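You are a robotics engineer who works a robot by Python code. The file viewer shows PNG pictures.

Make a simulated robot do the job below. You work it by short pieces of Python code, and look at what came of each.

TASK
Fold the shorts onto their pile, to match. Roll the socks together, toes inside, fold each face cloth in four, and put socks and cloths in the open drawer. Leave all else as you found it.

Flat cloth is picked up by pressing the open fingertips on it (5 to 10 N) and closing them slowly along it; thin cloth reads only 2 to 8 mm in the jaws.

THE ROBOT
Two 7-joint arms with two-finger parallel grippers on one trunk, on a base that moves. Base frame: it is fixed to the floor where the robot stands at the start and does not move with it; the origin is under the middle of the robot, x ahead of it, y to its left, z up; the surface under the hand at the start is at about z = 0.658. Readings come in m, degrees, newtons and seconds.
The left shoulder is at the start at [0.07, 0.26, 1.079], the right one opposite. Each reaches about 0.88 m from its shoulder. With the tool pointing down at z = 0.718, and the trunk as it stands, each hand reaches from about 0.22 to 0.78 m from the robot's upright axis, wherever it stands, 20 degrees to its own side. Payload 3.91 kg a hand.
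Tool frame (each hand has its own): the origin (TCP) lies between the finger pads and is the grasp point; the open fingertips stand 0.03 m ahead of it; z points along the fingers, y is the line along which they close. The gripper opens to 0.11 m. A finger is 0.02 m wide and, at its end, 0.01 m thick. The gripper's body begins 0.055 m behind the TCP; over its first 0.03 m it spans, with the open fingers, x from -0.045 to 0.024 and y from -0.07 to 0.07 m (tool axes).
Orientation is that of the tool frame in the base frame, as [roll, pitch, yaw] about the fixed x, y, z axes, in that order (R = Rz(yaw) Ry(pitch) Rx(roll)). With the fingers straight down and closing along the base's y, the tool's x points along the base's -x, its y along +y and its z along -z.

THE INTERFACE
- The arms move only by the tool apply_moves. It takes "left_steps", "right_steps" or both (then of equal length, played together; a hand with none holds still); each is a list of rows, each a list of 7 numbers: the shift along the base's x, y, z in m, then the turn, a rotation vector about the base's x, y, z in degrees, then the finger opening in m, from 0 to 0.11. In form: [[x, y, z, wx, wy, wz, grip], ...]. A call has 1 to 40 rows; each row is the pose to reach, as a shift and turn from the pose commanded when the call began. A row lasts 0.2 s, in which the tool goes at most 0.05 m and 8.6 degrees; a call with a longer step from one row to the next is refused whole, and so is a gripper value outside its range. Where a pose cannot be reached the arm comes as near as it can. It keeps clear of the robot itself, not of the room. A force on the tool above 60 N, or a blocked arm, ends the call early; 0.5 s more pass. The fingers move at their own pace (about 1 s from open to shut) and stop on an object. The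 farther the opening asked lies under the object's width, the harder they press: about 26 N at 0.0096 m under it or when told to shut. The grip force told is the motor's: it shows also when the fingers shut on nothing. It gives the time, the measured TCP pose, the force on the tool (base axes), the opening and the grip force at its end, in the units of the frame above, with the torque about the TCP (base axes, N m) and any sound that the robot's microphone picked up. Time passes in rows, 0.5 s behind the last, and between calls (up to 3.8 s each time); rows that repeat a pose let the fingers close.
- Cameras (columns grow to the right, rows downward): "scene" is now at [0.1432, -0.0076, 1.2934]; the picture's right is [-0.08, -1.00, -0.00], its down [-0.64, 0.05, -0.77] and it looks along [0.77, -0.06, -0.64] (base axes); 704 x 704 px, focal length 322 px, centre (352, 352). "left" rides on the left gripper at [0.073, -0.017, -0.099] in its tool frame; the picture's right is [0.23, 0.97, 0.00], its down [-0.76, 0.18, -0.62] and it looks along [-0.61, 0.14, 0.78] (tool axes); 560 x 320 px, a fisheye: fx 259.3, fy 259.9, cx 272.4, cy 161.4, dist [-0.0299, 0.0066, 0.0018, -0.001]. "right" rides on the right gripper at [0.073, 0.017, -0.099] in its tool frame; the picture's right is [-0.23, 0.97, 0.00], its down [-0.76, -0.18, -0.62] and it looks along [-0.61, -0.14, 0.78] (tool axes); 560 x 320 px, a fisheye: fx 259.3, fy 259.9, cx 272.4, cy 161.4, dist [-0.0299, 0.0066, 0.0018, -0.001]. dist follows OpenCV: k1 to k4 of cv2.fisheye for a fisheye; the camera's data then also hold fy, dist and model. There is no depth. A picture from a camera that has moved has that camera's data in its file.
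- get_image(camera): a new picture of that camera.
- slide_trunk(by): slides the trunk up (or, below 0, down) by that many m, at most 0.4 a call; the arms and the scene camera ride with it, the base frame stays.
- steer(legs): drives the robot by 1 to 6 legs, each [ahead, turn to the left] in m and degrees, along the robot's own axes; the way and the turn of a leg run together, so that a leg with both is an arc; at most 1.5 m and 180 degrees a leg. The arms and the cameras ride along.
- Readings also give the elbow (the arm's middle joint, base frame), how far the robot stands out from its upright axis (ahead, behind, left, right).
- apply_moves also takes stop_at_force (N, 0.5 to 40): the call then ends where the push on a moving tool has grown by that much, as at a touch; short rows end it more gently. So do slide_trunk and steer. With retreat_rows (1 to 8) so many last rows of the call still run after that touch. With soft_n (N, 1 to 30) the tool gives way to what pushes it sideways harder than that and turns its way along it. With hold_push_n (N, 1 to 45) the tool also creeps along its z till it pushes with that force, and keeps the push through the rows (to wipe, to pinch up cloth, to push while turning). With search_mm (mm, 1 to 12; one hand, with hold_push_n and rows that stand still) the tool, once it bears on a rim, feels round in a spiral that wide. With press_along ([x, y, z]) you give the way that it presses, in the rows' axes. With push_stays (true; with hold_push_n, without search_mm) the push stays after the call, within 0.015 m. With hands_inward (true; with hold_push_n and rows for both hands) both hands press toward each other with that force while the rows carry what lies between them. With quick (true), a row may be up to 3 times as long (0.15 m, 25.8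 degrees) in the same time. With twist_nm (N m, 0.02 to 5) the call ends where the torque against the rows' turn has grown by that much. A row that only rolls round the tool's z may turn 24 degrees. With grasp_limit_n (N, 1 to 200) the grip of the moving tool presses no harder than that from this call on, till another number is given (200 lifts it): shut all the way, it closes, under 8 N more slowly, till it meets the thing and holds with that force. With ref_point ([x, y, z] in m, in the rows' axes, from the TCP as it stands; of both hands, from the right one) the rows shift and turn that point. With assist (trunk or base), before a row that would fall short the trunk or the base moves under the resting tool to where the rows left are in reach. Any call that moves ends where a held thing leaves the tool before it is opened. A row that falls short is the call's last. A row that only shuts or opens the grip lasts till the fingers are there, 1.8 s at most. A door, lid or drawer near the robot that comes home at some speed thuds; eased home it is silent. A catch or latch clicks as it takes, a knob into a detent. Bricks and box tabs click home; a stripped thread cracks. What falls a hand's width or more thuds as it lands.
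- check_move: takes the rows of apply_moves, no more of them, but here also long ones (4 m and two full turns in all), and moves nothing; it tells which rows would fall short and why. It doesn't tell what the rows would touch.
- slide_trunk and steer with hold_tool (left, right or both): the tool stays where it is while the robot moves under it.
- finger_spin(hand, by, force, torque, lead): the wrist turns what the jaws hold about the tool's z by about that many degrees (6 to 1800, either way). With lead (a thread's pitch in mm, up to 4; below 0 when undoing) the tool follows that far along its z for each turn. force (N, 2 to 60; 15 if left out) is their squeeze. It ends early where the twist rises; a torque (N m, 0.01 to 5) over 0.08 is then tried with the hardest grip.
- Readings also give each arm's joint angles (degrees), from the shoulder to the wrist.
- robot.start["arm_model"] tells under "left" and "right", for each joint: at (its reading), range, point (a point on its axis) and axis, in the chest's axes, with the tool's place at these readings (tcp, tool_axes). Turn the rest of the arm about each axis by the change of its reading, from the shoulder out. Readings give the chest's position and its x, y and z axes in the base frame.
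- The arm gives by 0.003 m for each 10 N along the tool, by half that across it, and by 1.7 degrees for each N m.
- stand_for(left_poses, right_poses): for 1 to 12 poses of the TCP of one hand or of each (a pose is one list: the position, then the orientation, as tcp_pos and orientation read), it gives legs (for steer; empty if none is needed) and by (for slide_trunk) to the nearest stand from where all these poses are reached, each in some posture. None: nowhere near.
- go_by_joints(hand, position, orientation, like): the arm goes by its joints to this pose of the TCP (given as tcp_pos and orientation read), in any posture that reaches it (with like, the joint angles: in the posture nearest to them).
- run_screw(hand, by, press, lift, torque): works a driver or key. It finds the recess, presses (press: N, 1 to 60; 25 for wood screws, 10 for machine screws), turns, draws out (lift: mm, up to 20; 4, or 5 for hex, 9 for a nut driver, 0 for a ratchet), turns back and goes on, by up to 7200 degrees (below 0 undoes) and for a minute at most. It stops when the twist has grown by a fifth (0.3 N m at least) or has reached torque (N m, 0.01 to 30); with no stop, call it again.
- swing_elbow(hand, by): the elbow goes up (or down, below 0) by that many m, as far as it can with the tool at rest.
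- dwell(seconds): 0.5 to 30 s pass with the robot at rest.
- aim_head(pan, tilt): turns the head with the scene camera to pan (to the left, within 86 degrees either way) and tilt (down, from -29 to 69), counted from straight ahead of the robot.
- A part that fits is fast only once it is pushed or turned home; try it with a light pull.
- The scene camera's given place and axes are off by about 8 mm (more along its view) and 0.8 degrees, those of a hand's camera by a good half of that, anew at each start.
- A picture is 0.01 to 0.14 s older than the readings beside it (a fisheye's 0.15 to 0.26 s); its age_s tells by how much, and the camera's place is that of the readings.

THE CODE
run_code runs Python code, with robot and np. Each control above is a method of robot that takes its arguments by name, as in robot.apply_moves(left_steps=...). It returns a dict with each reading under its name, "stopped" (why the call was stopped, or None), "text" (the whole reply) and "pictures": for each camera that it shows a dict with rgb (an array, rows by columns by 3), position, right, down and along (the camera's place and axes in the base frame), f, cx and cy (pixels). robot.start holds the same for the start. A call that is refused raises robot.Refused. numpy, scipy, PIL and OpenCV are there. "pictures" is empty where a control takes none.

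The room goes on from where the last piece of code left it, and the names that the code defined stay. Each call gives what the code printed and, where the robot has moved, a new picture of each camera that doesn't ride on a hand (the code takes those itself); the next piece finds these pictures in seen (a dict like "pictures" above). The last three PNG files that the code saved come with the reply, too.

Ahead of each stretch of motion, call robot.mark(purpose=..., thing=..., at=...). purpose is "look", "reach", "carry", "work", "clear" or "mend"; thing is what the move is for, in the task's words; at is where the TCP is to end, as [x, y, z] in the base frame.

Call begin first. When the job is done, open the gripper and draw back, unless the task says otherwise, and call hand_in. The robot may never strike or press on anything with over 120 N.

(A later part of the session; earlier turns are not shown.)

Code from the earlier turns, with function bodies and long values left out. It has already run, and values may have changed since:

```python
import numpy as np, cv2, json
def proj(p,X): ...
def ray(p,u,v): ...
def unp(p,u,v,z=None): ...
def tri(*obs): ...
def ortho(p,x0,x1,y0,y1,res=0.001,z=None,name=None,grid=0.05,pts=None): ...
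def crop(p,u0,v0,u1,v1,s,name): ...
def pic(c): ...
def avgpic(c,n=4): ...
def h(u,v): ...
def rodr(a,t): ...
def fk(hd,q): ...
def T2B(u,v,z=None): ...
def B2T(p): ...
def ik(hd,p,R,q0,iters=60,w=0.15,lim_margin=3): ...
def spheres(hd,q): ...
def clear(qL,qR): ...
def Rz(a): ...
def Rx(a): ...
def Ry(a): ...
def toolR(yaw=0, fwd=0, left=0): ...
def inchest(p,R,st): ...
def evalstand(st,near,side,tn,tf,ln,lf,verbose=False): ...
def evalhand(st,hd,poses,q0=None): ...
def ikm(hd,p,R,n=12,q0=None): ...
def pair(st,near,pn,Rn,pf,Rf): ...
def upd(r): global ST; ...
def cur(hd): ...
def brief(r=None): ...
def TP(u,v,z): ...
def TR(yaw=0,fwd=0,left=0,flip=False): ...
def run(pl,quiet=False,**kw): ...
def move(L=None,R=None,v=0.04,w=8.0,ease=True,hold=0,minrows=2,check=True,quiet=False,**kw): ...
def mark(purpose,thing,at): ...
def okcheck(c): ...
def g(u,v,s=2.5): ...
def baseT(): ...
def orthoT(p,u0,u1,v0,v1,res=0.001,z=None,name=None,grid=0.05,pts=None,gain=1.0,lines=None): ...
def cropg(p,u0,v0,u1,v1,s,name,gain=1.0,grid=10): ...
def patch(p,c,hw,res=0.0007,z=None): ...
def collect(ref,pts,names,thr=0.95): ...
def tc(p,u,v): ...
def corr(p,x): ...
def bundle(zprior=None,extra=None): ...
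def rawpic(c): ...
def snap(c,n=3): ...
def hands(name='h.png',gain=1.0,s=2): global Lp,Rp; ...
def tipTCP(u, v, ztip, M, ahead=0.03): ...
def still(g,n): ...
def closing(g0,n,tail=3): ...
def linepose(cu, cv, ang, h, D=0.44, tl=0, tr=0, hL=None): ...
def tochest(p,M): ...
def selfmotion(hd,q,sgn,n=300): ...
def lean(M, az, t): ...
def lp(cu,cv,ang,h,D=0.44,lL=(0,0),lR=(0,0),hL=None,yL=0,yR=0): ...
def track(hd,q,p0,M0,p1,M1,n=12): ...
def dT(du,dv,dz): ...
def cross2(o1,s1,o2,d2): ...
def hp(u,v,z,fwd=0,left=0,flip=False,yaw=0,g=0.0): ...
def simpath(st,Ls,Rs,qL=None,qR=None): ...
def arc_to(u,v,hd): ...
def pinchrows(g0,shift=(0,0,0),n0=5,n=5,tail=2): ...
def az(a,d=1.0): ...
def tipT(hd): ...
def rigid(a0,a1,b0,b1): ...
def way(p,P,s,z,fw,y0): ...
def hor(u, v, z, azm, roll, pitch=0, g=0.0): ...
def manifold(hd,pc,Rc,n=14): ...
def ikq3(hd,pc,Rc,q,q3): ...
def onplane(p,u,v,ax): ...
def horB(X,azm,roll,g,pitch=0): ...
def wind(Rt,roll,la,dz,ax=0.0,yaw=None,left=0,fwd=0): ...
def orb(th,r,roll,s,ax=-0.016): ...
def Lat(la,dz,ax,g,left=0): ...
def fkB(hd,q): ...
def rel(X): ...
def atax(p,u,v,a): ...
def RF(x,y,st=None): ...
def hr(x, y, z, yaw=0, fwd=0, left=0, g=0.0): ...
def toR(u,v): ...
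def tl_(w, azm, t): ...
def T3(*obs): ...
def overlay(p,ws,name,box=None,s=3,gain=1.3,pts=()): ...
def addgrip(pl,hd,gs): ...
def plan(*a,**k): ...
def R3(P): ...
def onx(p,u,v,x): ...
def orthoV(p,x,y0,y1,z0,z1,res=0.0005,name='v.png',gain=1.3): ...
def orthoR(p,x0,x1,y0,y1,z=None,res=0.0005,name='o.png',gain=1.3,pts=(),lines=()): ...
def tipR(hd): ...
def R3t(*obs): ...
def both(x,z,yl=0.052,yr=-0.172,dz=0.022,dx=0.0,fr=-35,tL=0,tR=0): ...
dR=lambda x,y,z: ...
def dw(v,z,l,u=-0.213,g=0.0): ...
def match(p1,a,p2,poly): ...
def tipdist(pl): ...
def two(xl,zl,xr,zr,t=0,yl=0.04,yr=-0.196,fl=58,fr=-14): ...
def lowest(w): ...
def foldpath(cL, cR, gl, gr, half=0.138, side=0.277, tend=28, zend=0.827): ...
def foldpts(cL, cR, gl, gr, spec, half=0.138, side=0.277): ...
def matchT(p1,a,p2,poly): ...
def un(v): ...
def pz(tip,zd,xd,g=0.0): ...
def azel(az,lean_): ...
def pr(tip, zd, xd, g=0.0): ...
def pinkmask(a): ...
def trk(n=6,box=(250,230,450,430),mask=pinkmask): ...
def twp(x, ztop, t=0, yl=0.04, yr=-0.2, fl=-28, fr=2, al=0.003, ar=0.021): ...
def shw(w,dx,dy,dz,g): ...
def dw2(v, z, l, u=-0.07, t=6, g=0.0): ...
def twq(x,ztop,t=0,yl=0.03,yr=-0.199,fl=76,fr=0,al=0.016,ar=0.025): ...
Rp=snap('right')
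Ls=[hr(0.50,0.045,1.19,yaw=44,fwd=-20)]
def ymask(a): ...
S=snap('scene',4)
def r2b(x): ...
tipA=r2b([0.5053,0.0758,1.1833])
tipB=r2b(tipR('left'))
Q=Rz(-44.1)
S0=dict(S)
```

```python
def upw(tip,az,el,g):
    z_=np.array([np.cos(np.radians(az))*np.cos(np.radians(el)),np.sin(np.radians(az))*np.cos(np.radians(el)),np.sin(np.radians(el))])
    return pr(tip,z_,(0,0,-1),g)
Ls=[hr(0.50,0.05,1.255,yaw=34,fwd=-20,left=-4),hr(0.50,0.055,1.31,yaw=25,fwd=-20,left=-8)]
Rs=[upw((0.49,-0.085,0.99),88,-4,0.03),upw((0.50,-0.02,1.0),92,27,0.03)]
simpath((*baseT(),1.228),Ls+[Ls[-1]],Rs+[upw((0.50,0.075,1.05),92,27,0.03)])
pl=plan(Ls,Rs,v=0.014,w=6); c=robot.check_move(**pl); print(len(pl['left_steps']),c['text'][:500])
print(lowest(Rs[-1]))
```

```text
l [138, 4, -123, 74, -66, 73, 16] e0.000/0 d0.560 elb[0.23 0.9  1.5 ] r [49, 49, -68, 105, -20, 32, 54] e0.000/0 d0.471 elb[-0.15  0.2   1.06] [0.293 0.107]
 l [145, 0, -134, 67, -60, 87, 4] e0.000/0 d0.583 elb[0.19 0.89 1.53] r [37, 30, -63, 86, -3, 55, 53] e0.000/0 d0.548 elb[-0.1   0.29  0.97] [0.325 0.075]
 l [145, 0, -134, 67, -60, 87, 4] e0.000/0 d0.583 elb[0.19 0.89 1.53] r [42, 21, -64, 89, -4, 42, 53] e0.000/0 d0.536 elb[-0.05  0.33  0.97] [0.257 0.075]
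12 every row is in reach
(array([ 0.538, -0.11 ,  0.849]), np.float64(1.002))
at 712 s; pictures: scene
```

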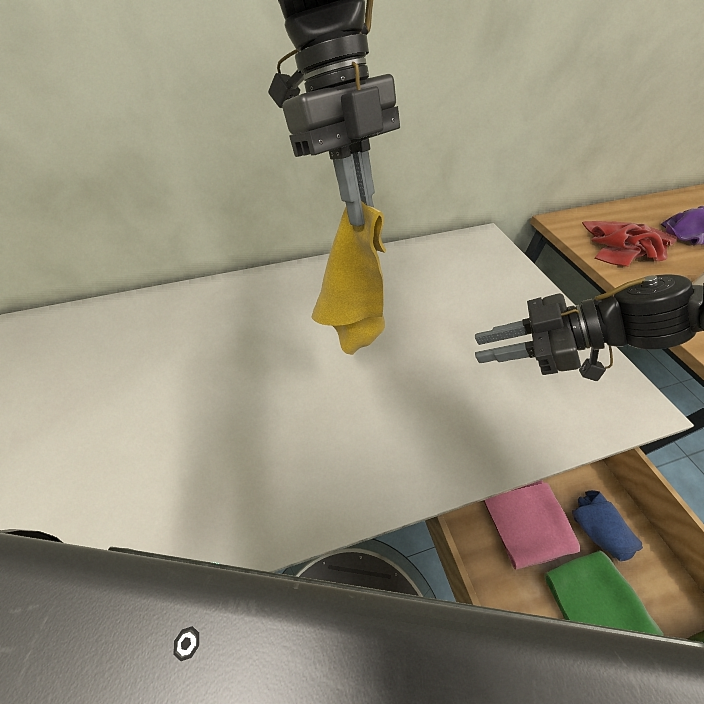

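```python
qq=np.array([37,30,-63,86,-3,55,53.]); out=fk('right',qq); pts=out[2]
print('wrist to tcp',np.linalg.norm(np.array(out[0])-pts[5]))
Lw=np.linalg.norm(np.array(out[0])-pts[5])+0.03
Rs=[upw((0.49,-0.085,0.995),88,-5,0.03),upw((0.50,-0.015,1.012),92,25,0.03)]
print('wrist z',1.012-Lw*np.sin(np.radians(25)),lowest(Rs[-1]))
pl=plan(Ls,Rs,v=0.012,w=5); c=robot.check_move(**pl); print(len(pl['left_steps']),c['text'][:500])
if okcheck(c) and 1.012-Lw*np.sin(np.radians(25))>0.88:
    mark('reach','yellow face cloth corner',upw((0.5,0.075,1.05),92,25,0.03)[0]); r=run(pl)
```

```text
wrist to tcp 0.19000003149942155
wrist z 0.9190239691048153 (array([ 0.538, -0.11 ,  0.864]), np.float64(1.017))
14 every row is in reach
t 715.3 stopped: None | base T [-0.184  0.802] -24.9 chest z 1.228 out [0.62, 0.28, 0.33, 0.51]
  left T [0.3031 0.6456 1.3371] [171.7, 19.7, -12.7] F [0.0, 0.2, -0.5] w 0.0056 gf 13.8 q [145, 0, -134, 68, -60, 86, 4] elb [0.19 0.89 1.53]
  right T [0.2519 0.5533 0.9992] [0.3, 65.1, 57.5] F [-0.4, 0.4, 0.1] w 0.028 gf 0.1 q [48, 33, -85, 89, 22, 50, 67] elb [-0.08  0.26  1.01]
  > left joints allow a turn about the tool's z of: [230.0, -200.0]
  > right joints allow a turn about the tool's z of: [150.0, -270.0]
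at 715 s; pictures: scene
```

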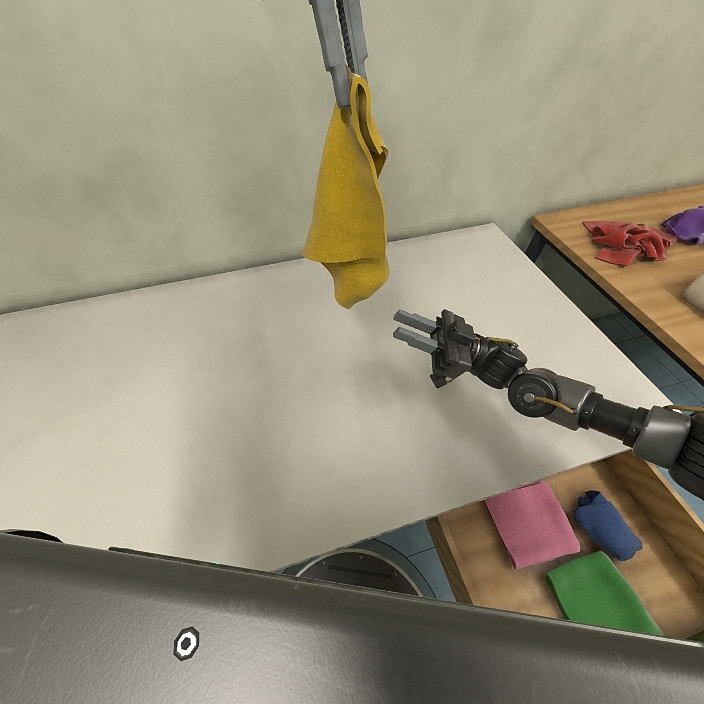

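```python
trk(3,box=(290,120,420,330),mask=ymask)
S=snap('scene',4); cropg(S,315,245,405,325,11,'s.png',1.1)
hands(gain=1.1); cropg(Rp,190,10,350,210,6,'r.png',1.2)
```

```text
None 350.1 213.0 (np.int64(389), np.int64(277)) (np.int64(303), np.int64(255))
None 350.1 213.0 (np.int64(389), np.int64(277)) (np.int64(303), np.int64(255))
None 350.1 213.1 (np.int64(389), np.int64(277)) (np.int64(303), np.int64(255))
at 716 s; pictures: s.png, h.png, r.png
```

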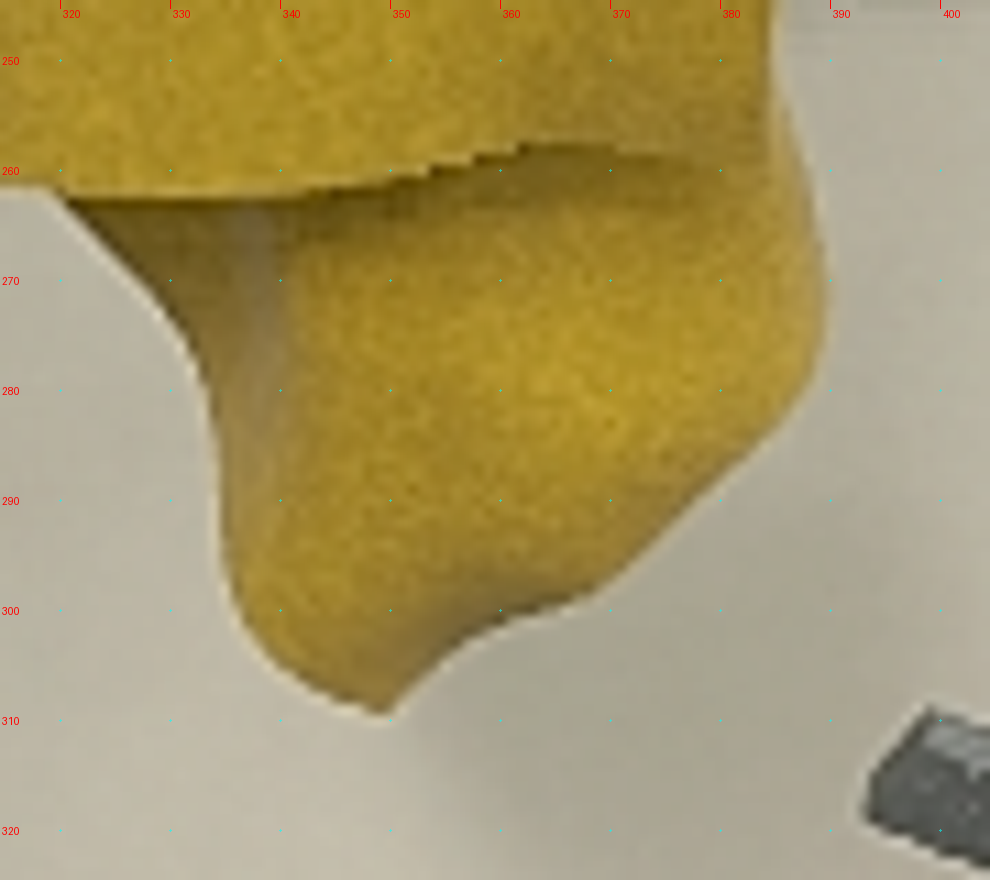

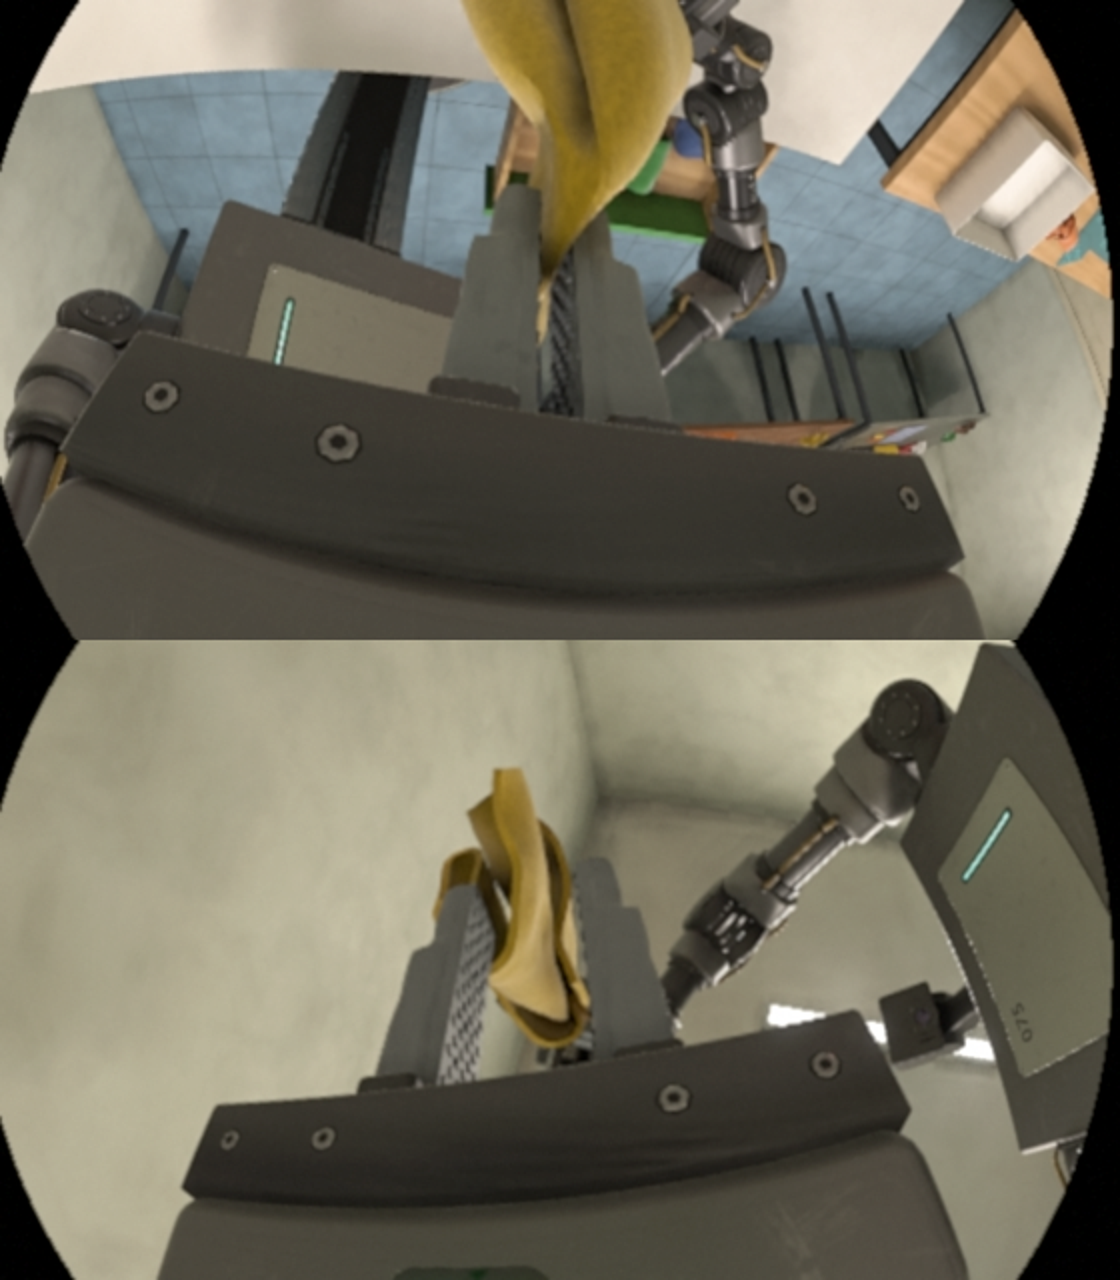

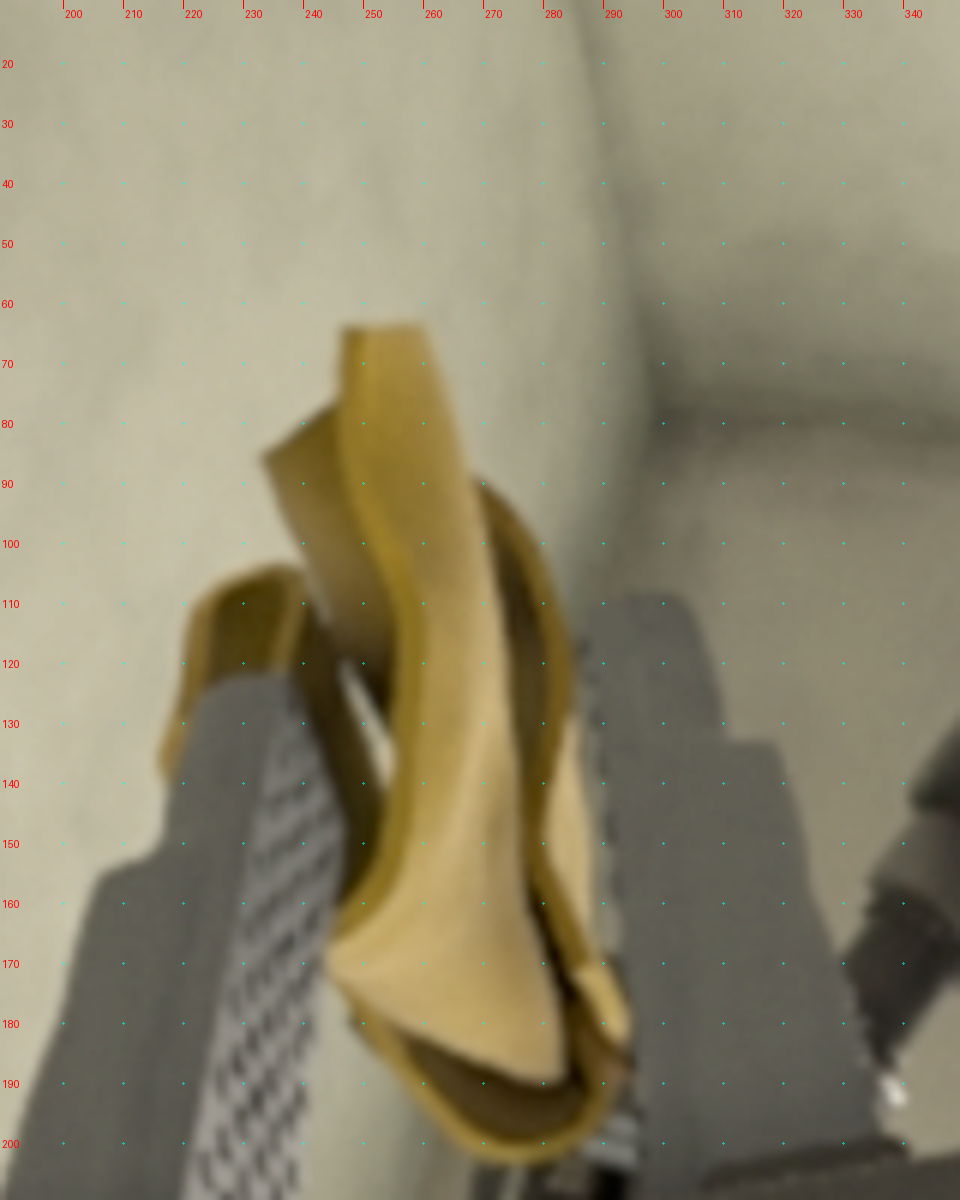

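```python
C=R3t((S,349.5,309),(Rp,248.5,64))
e1p=[(248.5,64),(248,80),(252,97),(257,110),(257.5,135),(254,155),(246,166)]
P1=[]
for a in [(353,305.5),(357,302.3),(362,300.3),(369,298),(378,289),(386,282)]:
    m=match(S,a,Rp,e1p); P1.append(m[0]); print('e1',m)
e2p=[(349.5,309),(344,307.5),(339,304),(335.5,298),(334,288),(332,277),(326,269),(320,262)]
for a in [(254,63.7),(259,63.5),(233.5,86),(245,77)]:
    print('e2',match(Rp,a,S,e2p))
print(tipR('right'))
```

```text
[0.5072 0.064  1.024 ] [0.0012 0.0012]
e1 (array([0.5097, 0.0576, 1.032 ]), 0.0001, array([248.1,  77.6]))
e1 (array([0.5106, 0.0512, 1.0392]), 0.0001, array([250. ,  88.5]))
e1 (array([0.5103, 0.0431, 1.0449]), 0.0001, array([253. ,  99.6]))
e1 (array([0.5097, 0.0317, 1.0522]), 0.0001, array([257.1, 115. ]))
e1 (array([0.5152, 0.019 , 1.0675]), 0.0002, array([257., 138.]))
e1 (array([0.5223, 0.0077, 1.0768]), 0.0001, array([253.2, 156.1]))
e2 (array([0.5042, 0.0801, 1.0379]), 0.0002, array([339., 304.]))
e2 (array([0.5006, 0.0801, 1.0403]), 0.0013, array([339., 304.]))
e2 (array([0.54  , 0.1137, 1.091 ]), 0.0001, array([320., 262.]))
e2 (array([0.5185, 0.0897, 1.0599]), 0.0, array([333.9, 287.4]))
[ 0.4996 -0.0149  1.0118]
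at 716 s; pictures: none, as the robot has not moved
```

```python
e1=un([0.1,-0.70,0.70]); e2=un([-0.12,0.72,0.69])
G=C+0.025*e2+0.015*e1+np.array([0.001,0,0]); print(G)
grip=upw(G,93,39,0.028)
z_=Rz(-baseT()[2])@grip[1][:,2]
mid=upw(G-0.045*z_+np.array([0,0,0.003]),93,34,0.028)
print(lowest(grip),lowest(mid))
overlay(Rp,[grip],'o2.png',box=(190,10,350,210),s=5,gain=1.2)
overlay(S,[grip],'o1.png',box=(315,245,425,345),s=9,gain=1.1)
pl=plan(None,[mid,grip],v=0.016); pl=addgrip(pl,'right',[0.0]); print(robot.check_move(**pl)['text'][:300])
```

```text
[0.50673879 0.07135771 1.05177434]
(array([0.545, 0.015, 0.885]), np.float64(1.033)) (array([ 0.541, -0.034,  0.865]), np.float64(1.016))
every row is in reach
at 716 s; pictures: scene, o2.png, o1.png
```

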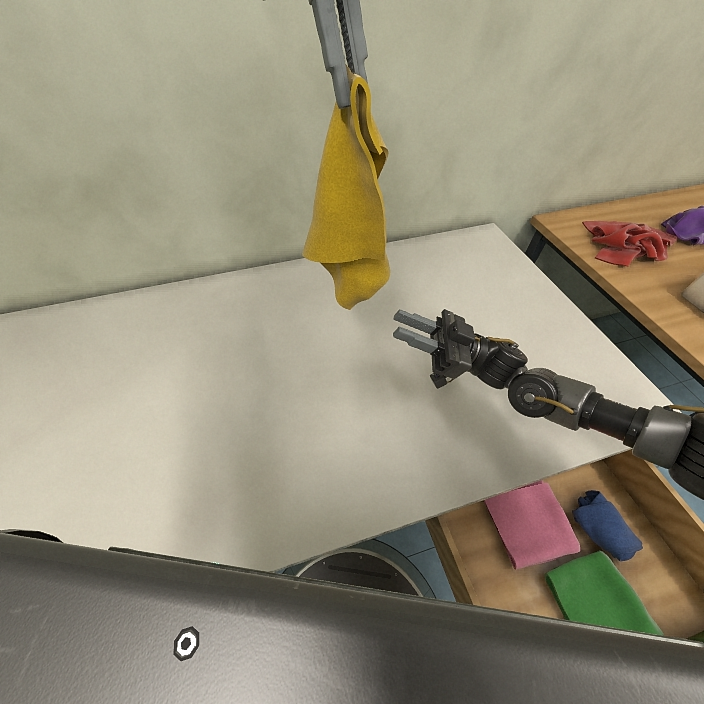

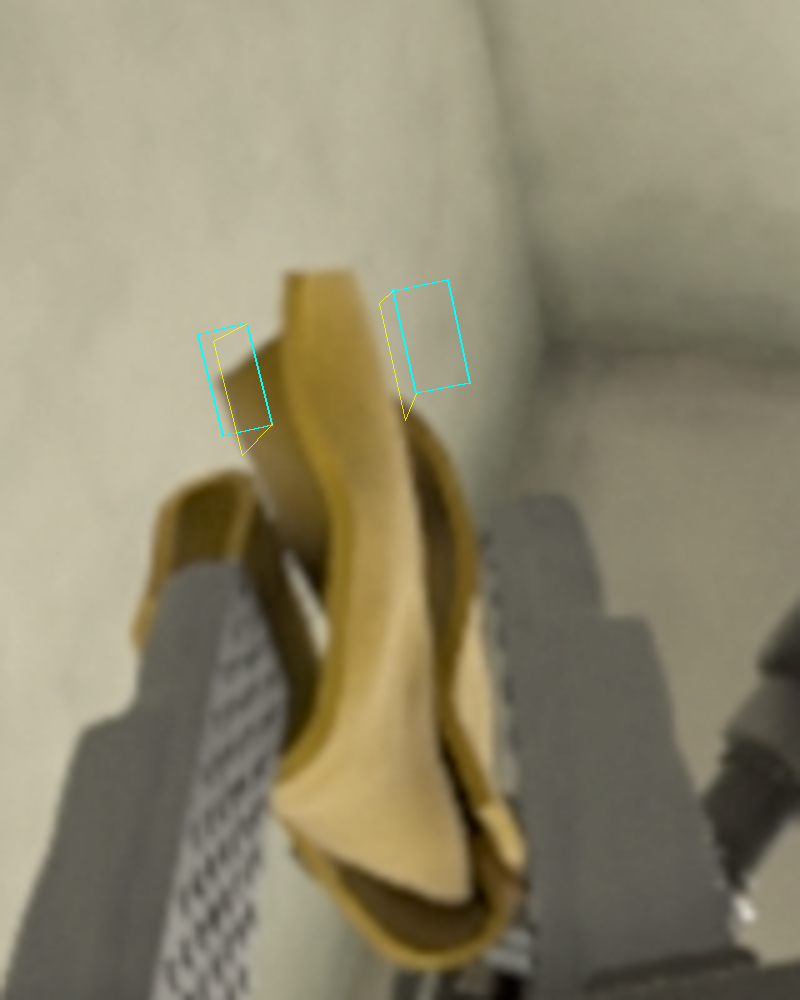

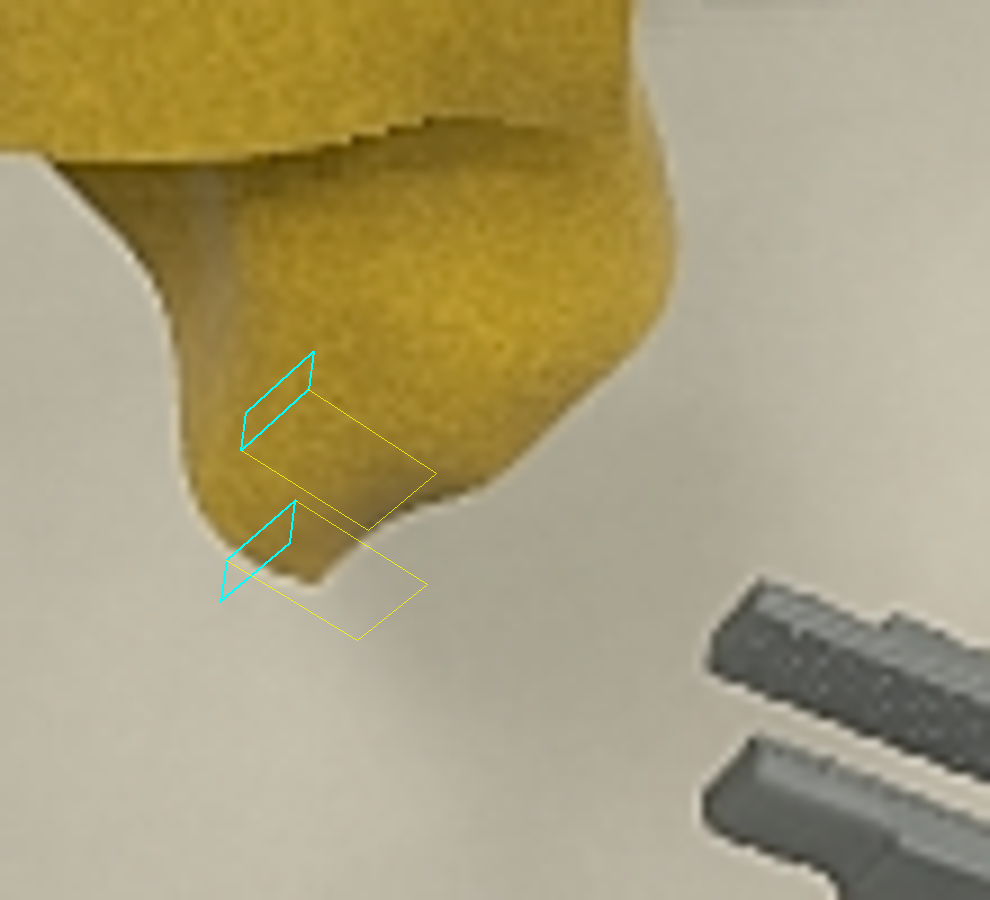

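```python
G=G+np.array([-0.001,0,0]); grip=upw(G,93,39,0.028); mid=upw(G-0.045*z_+np.array([0,0,0.003]),93,34,0.028)
mark('reach','yellow face cloth corner',grip[0])
pl=plan(None,[mid,grip],v=0.016); pl=addgrip(pl,'right',[0.0]); r=run(pl,grasp_limit_n=14)
S=snap('scene'); cropg(S,315,245,425,345,9,'s.png',1.1); hands(gain=1.1)
```

```text
t 719.6 stopped: None | base T [-0.184  0.802] -24.9 chest z 1.2274 out [0.62, 0.28, 0.33, 0.41]
  left T [0.3031 0.646  1.337 ] [171.6, 19.7, -12.6] F [0.1, 0.2, -0.4] w 0.0056 gf 14.1 q [145, 0, -134, 68, -60, 87, 4] elb [0.19 0.89 1.53]
  right T [0.2965 0.6326 1.0329] [0.0, 51.0, 58.1] F [-0.5, 0.6, 0.1] w 0.0032 gf 25.9 q [44, 16, -78, 79, 28, 53, 70] elb [-0.02  0.35  0.96]
  > right joints allow a turn about the tool's z of: [160.0, -270.0]
at 720 s; pictures: scene, s.png, h.png
```

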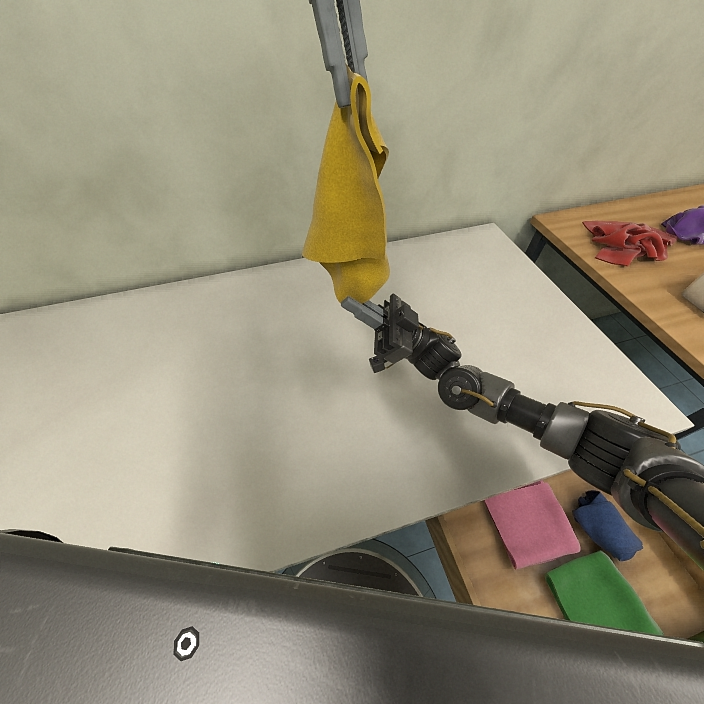

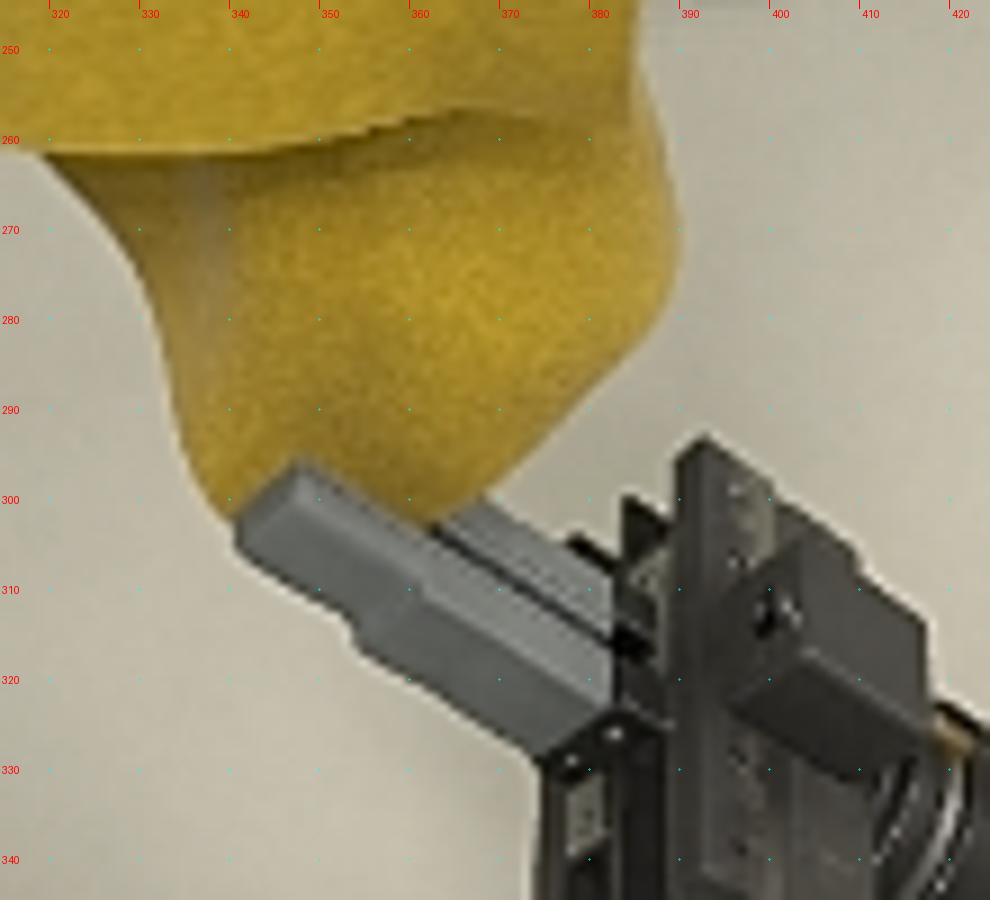

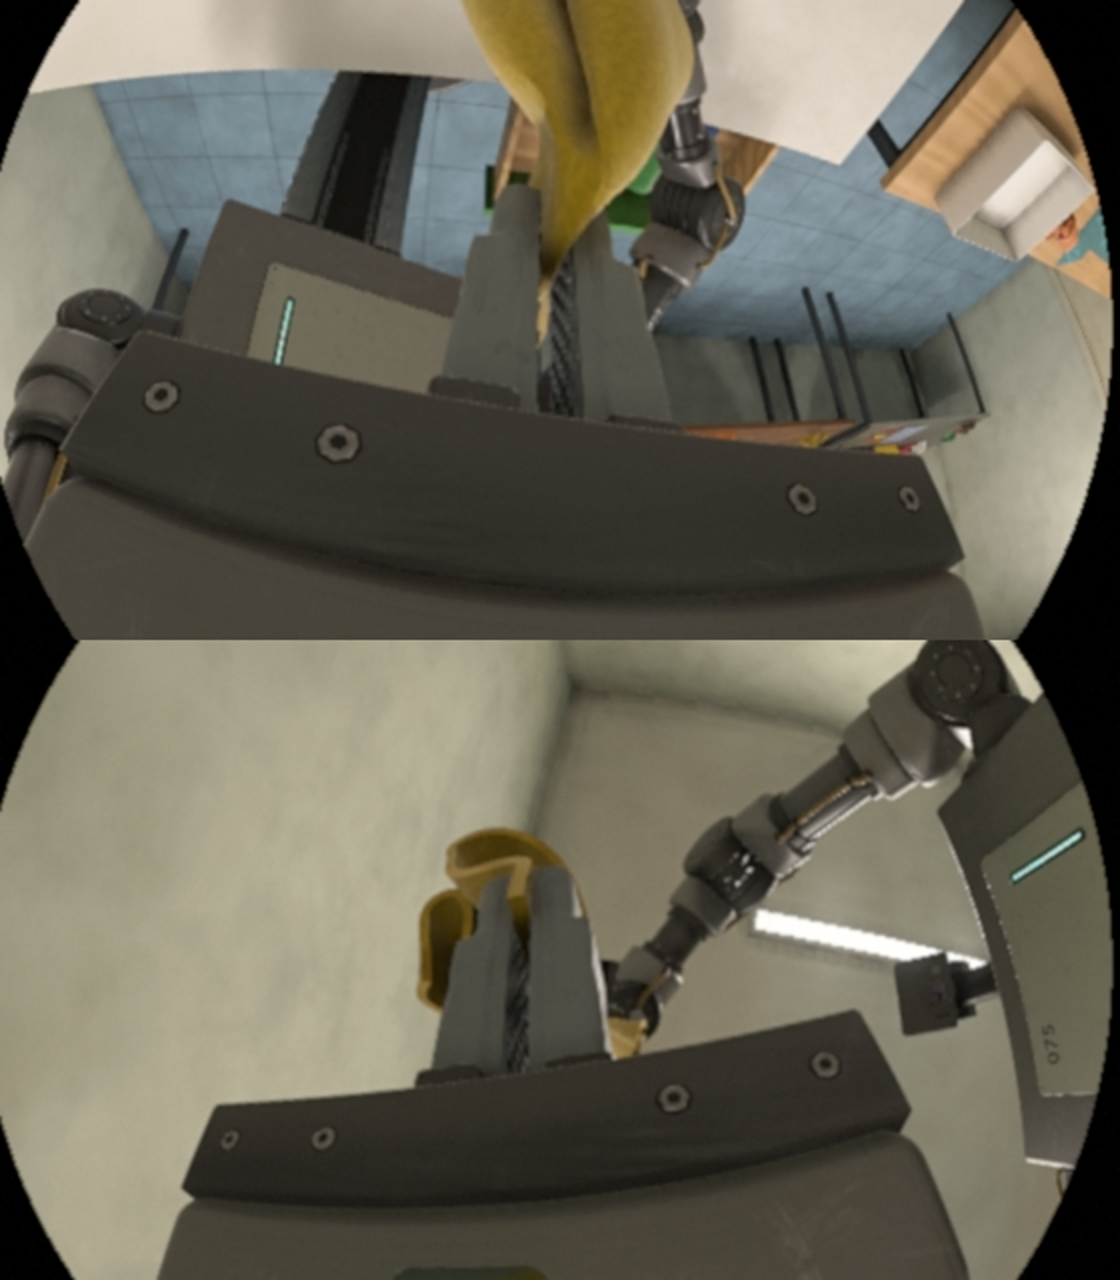

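```python
Rs=[hr(0.505,0.025,1.072,yaw=-88,fwd=-106),hr(0.50,-0.03,1.115,yaw=-89,fwd=-78),hr(0.50,-0.06,1.17,yaw=-90,fwd=-55),hr(0.50,-0.07,1.20,yaw=-90,fwd=-44)]
Ls=[hr(0.50,0.10,1.285,yaw=38,fwd=-20,left=-10),hr(0.50,0.15,1.20,yaw=58,fwd=-24,left=-7),hr(0.50,0.135,1.10,yaw=77,fwd=-32,left=-3),hr(0.497,0.095,1.04,yaw=86,fwd=-40)]
print(np.degrees(np.arccos((np.trace(Rs[0][1].T@cur('right')[1])-1)/2)))
pl=plan(Ls,Rs,v=0.024,w=6.5); print(len(pl['left_steps']),tipdist(pl))
simpath((*baseT(),1.228),Ls,Rs,np.array([145,0,-134,68,-60,87,4.]),np.array([44,16,-78,79,28,53,70.]))
pl=addgrip(pl,'left',[0.032])
c=robot.check_move(**pl); print(c['text'][:500])
```

```text
23.017365042588068
17 [0.255 0.248 0.239 0.229 0.221 0.212 0.206 0.203 0.198 0.193 0.192 0.197
 0.206 0.214 0.221 0.227 0.23 ]
 l [139, 15, -116, 78, -73, 67, 14] e0.000/0 d0.542 elb[0.25 0.97 1.5 ] r [61, 34, -89, 98, 15, 35, 70] e0.000/0 d0.498 elb[-0.05  0.24  1.07] [0.23  0.132]
 l [126, 32, -101, 95, -73, 47, 40] e0.000/0 d0.488 elb[0.31 1.05 1.42] r [86, 46, -95, 112, -9, 24, 79] e0.000/0 d0.439 elb[-0.08  0.19  1.21] [0.201 0.208]
 l [110, 40, -95, 107, -62, 31, 65] e0.000/0 d0.451 elb[0.35 1.08 1.33] r [109, 44, -96, 112, -33, 27, 90] e0.000/0 d0.436 elb[-0.08  0.2   1.32] [0.196 0.246]
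 l [98, 41, -93, 111, -51, 20, 75] e0.000/0 d0.438 elb[0.36 1.09 1.27] r [119, 39, -98, 108, -44, 33, 92] e0.000/0 d0.451 elb[-0.07  0.23  1.38] [0.209 0.234]
every row is in reach
at 720 s; pictures: scene
```

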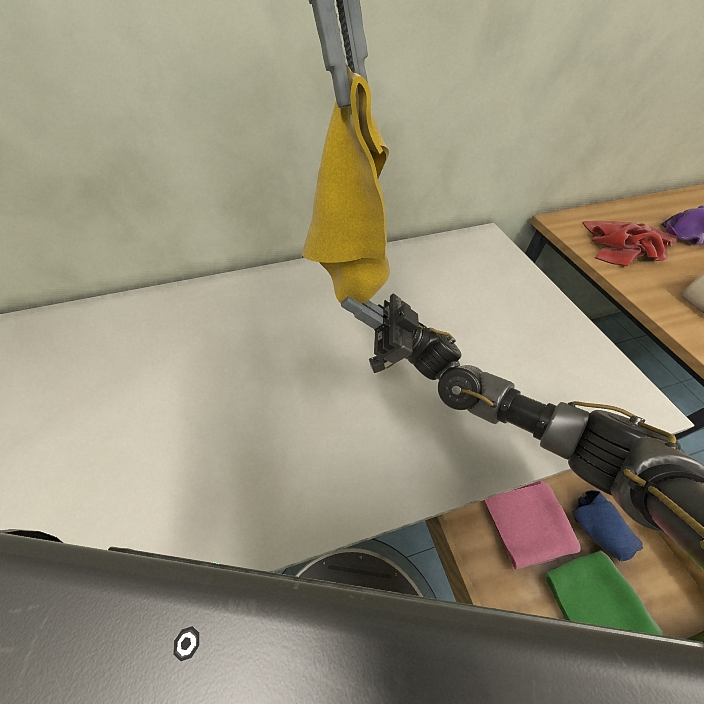

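```python
mark('carry','yellow face cloth',Rs[-1][0]); r=run(pl)
```

```text
t 724.6 stopped: None | base T [-0.184  0.802] -24.9 chest z 1.2282 out [0.56, 0.28, 0.56, 0.54]
  left T [0.3153 0.6956 1.0631] [179.8, 40.1, 51.1] F [0.2, 0.5, 0.2] w 0.0315 gf 0.0 q [102, 41, -100, 112, -45, 21, 76] elb [0.36 1.09 1.29]
  right T [0.2309 0.5094 1.2219] [-179.9, 44.2, -124.7] F [-0.3, 0.4, 0.0] w 0.0032 gf 13.4 q [117, 39, -94, 108, -46, 32, 92] elb [-0.07  0.22  1.37]
  > left joints allow a turn about the tool's z of: [250.0, -100.0]
  > right joints allow a turn about the tool's z of: [80.0, -280.0]
at 725 s; pictures: scene
```

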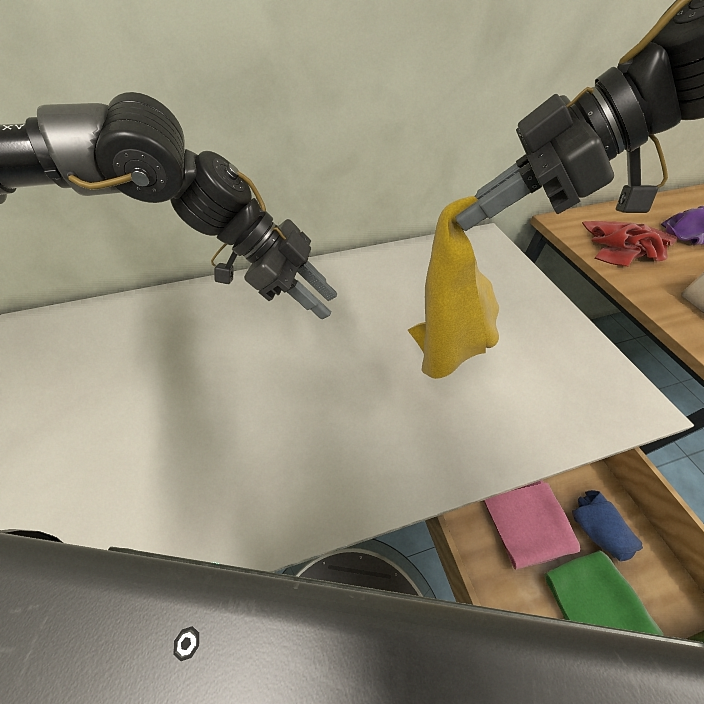

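```python
trk(4,box=(330,170,520,420),mask=ymask)
S=snap('scene',3); cropg(S,360,170,500,390,5,'s.png',1.1); hands(gain=1.1)
```

```text
None 427.5 294.1 (np.int64(451), np.int64(343)) (np.int64(372), np.int64(346))
None 420.9 293.1 (np.int64(442), np.int64(347)) (np.int64(361), np.int64(337))
None 417.3 292.4 (np.int64(437), np.int64(344)) (np.int64(356), np.int64(331))
None 418.2 292.6 (np.int64(434), np.int64(355)) (np.int64(359), np.int64(331))
at 727 s; pictures: s.png, h.png
```

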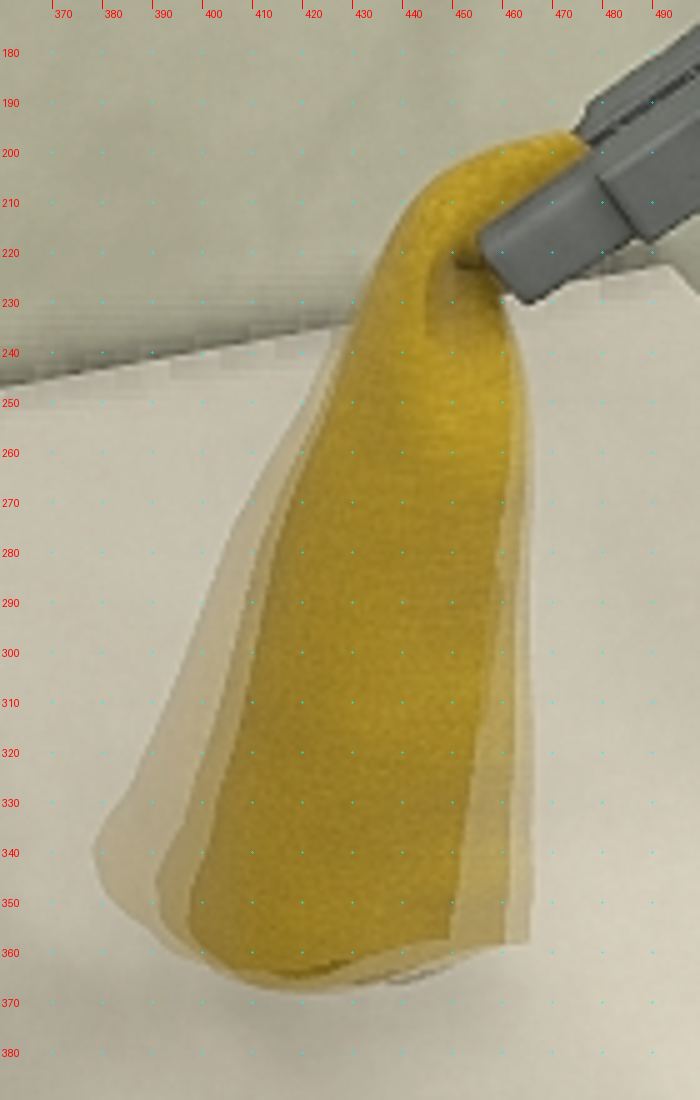

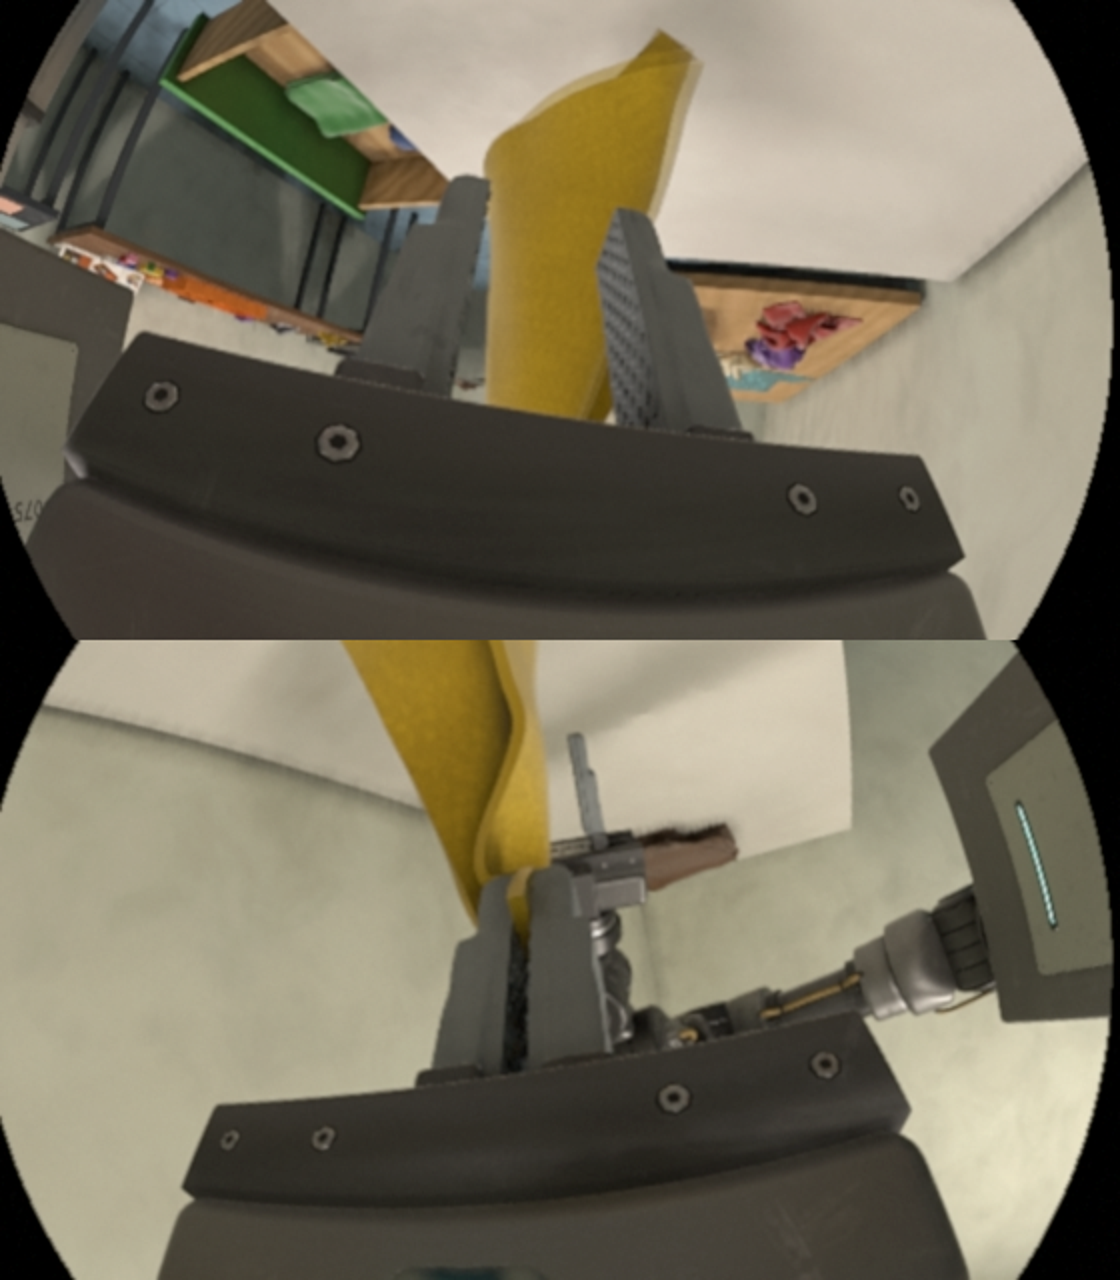

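```python
trk(3,box=(330,170,520,420),mask=ymask)
S=snap('scene',1); cropg(S,360,170,500,390,5,'s.png',1.1); hands(gain=1.1)
```

```text
None 429.4 296.3 (np.int64(454), np.int64(351)) (np.int64(377), np.int64(347))
None 428.8 295.7 (np.int64(452), np.int64(353)) (np.int64(376), np.int64(345))
None 428.3 295.1 (np.int64(451), np.int64(351)) (np.int64(375), np.int64(342))
at 732 s; pictures: s.png, h.png
```

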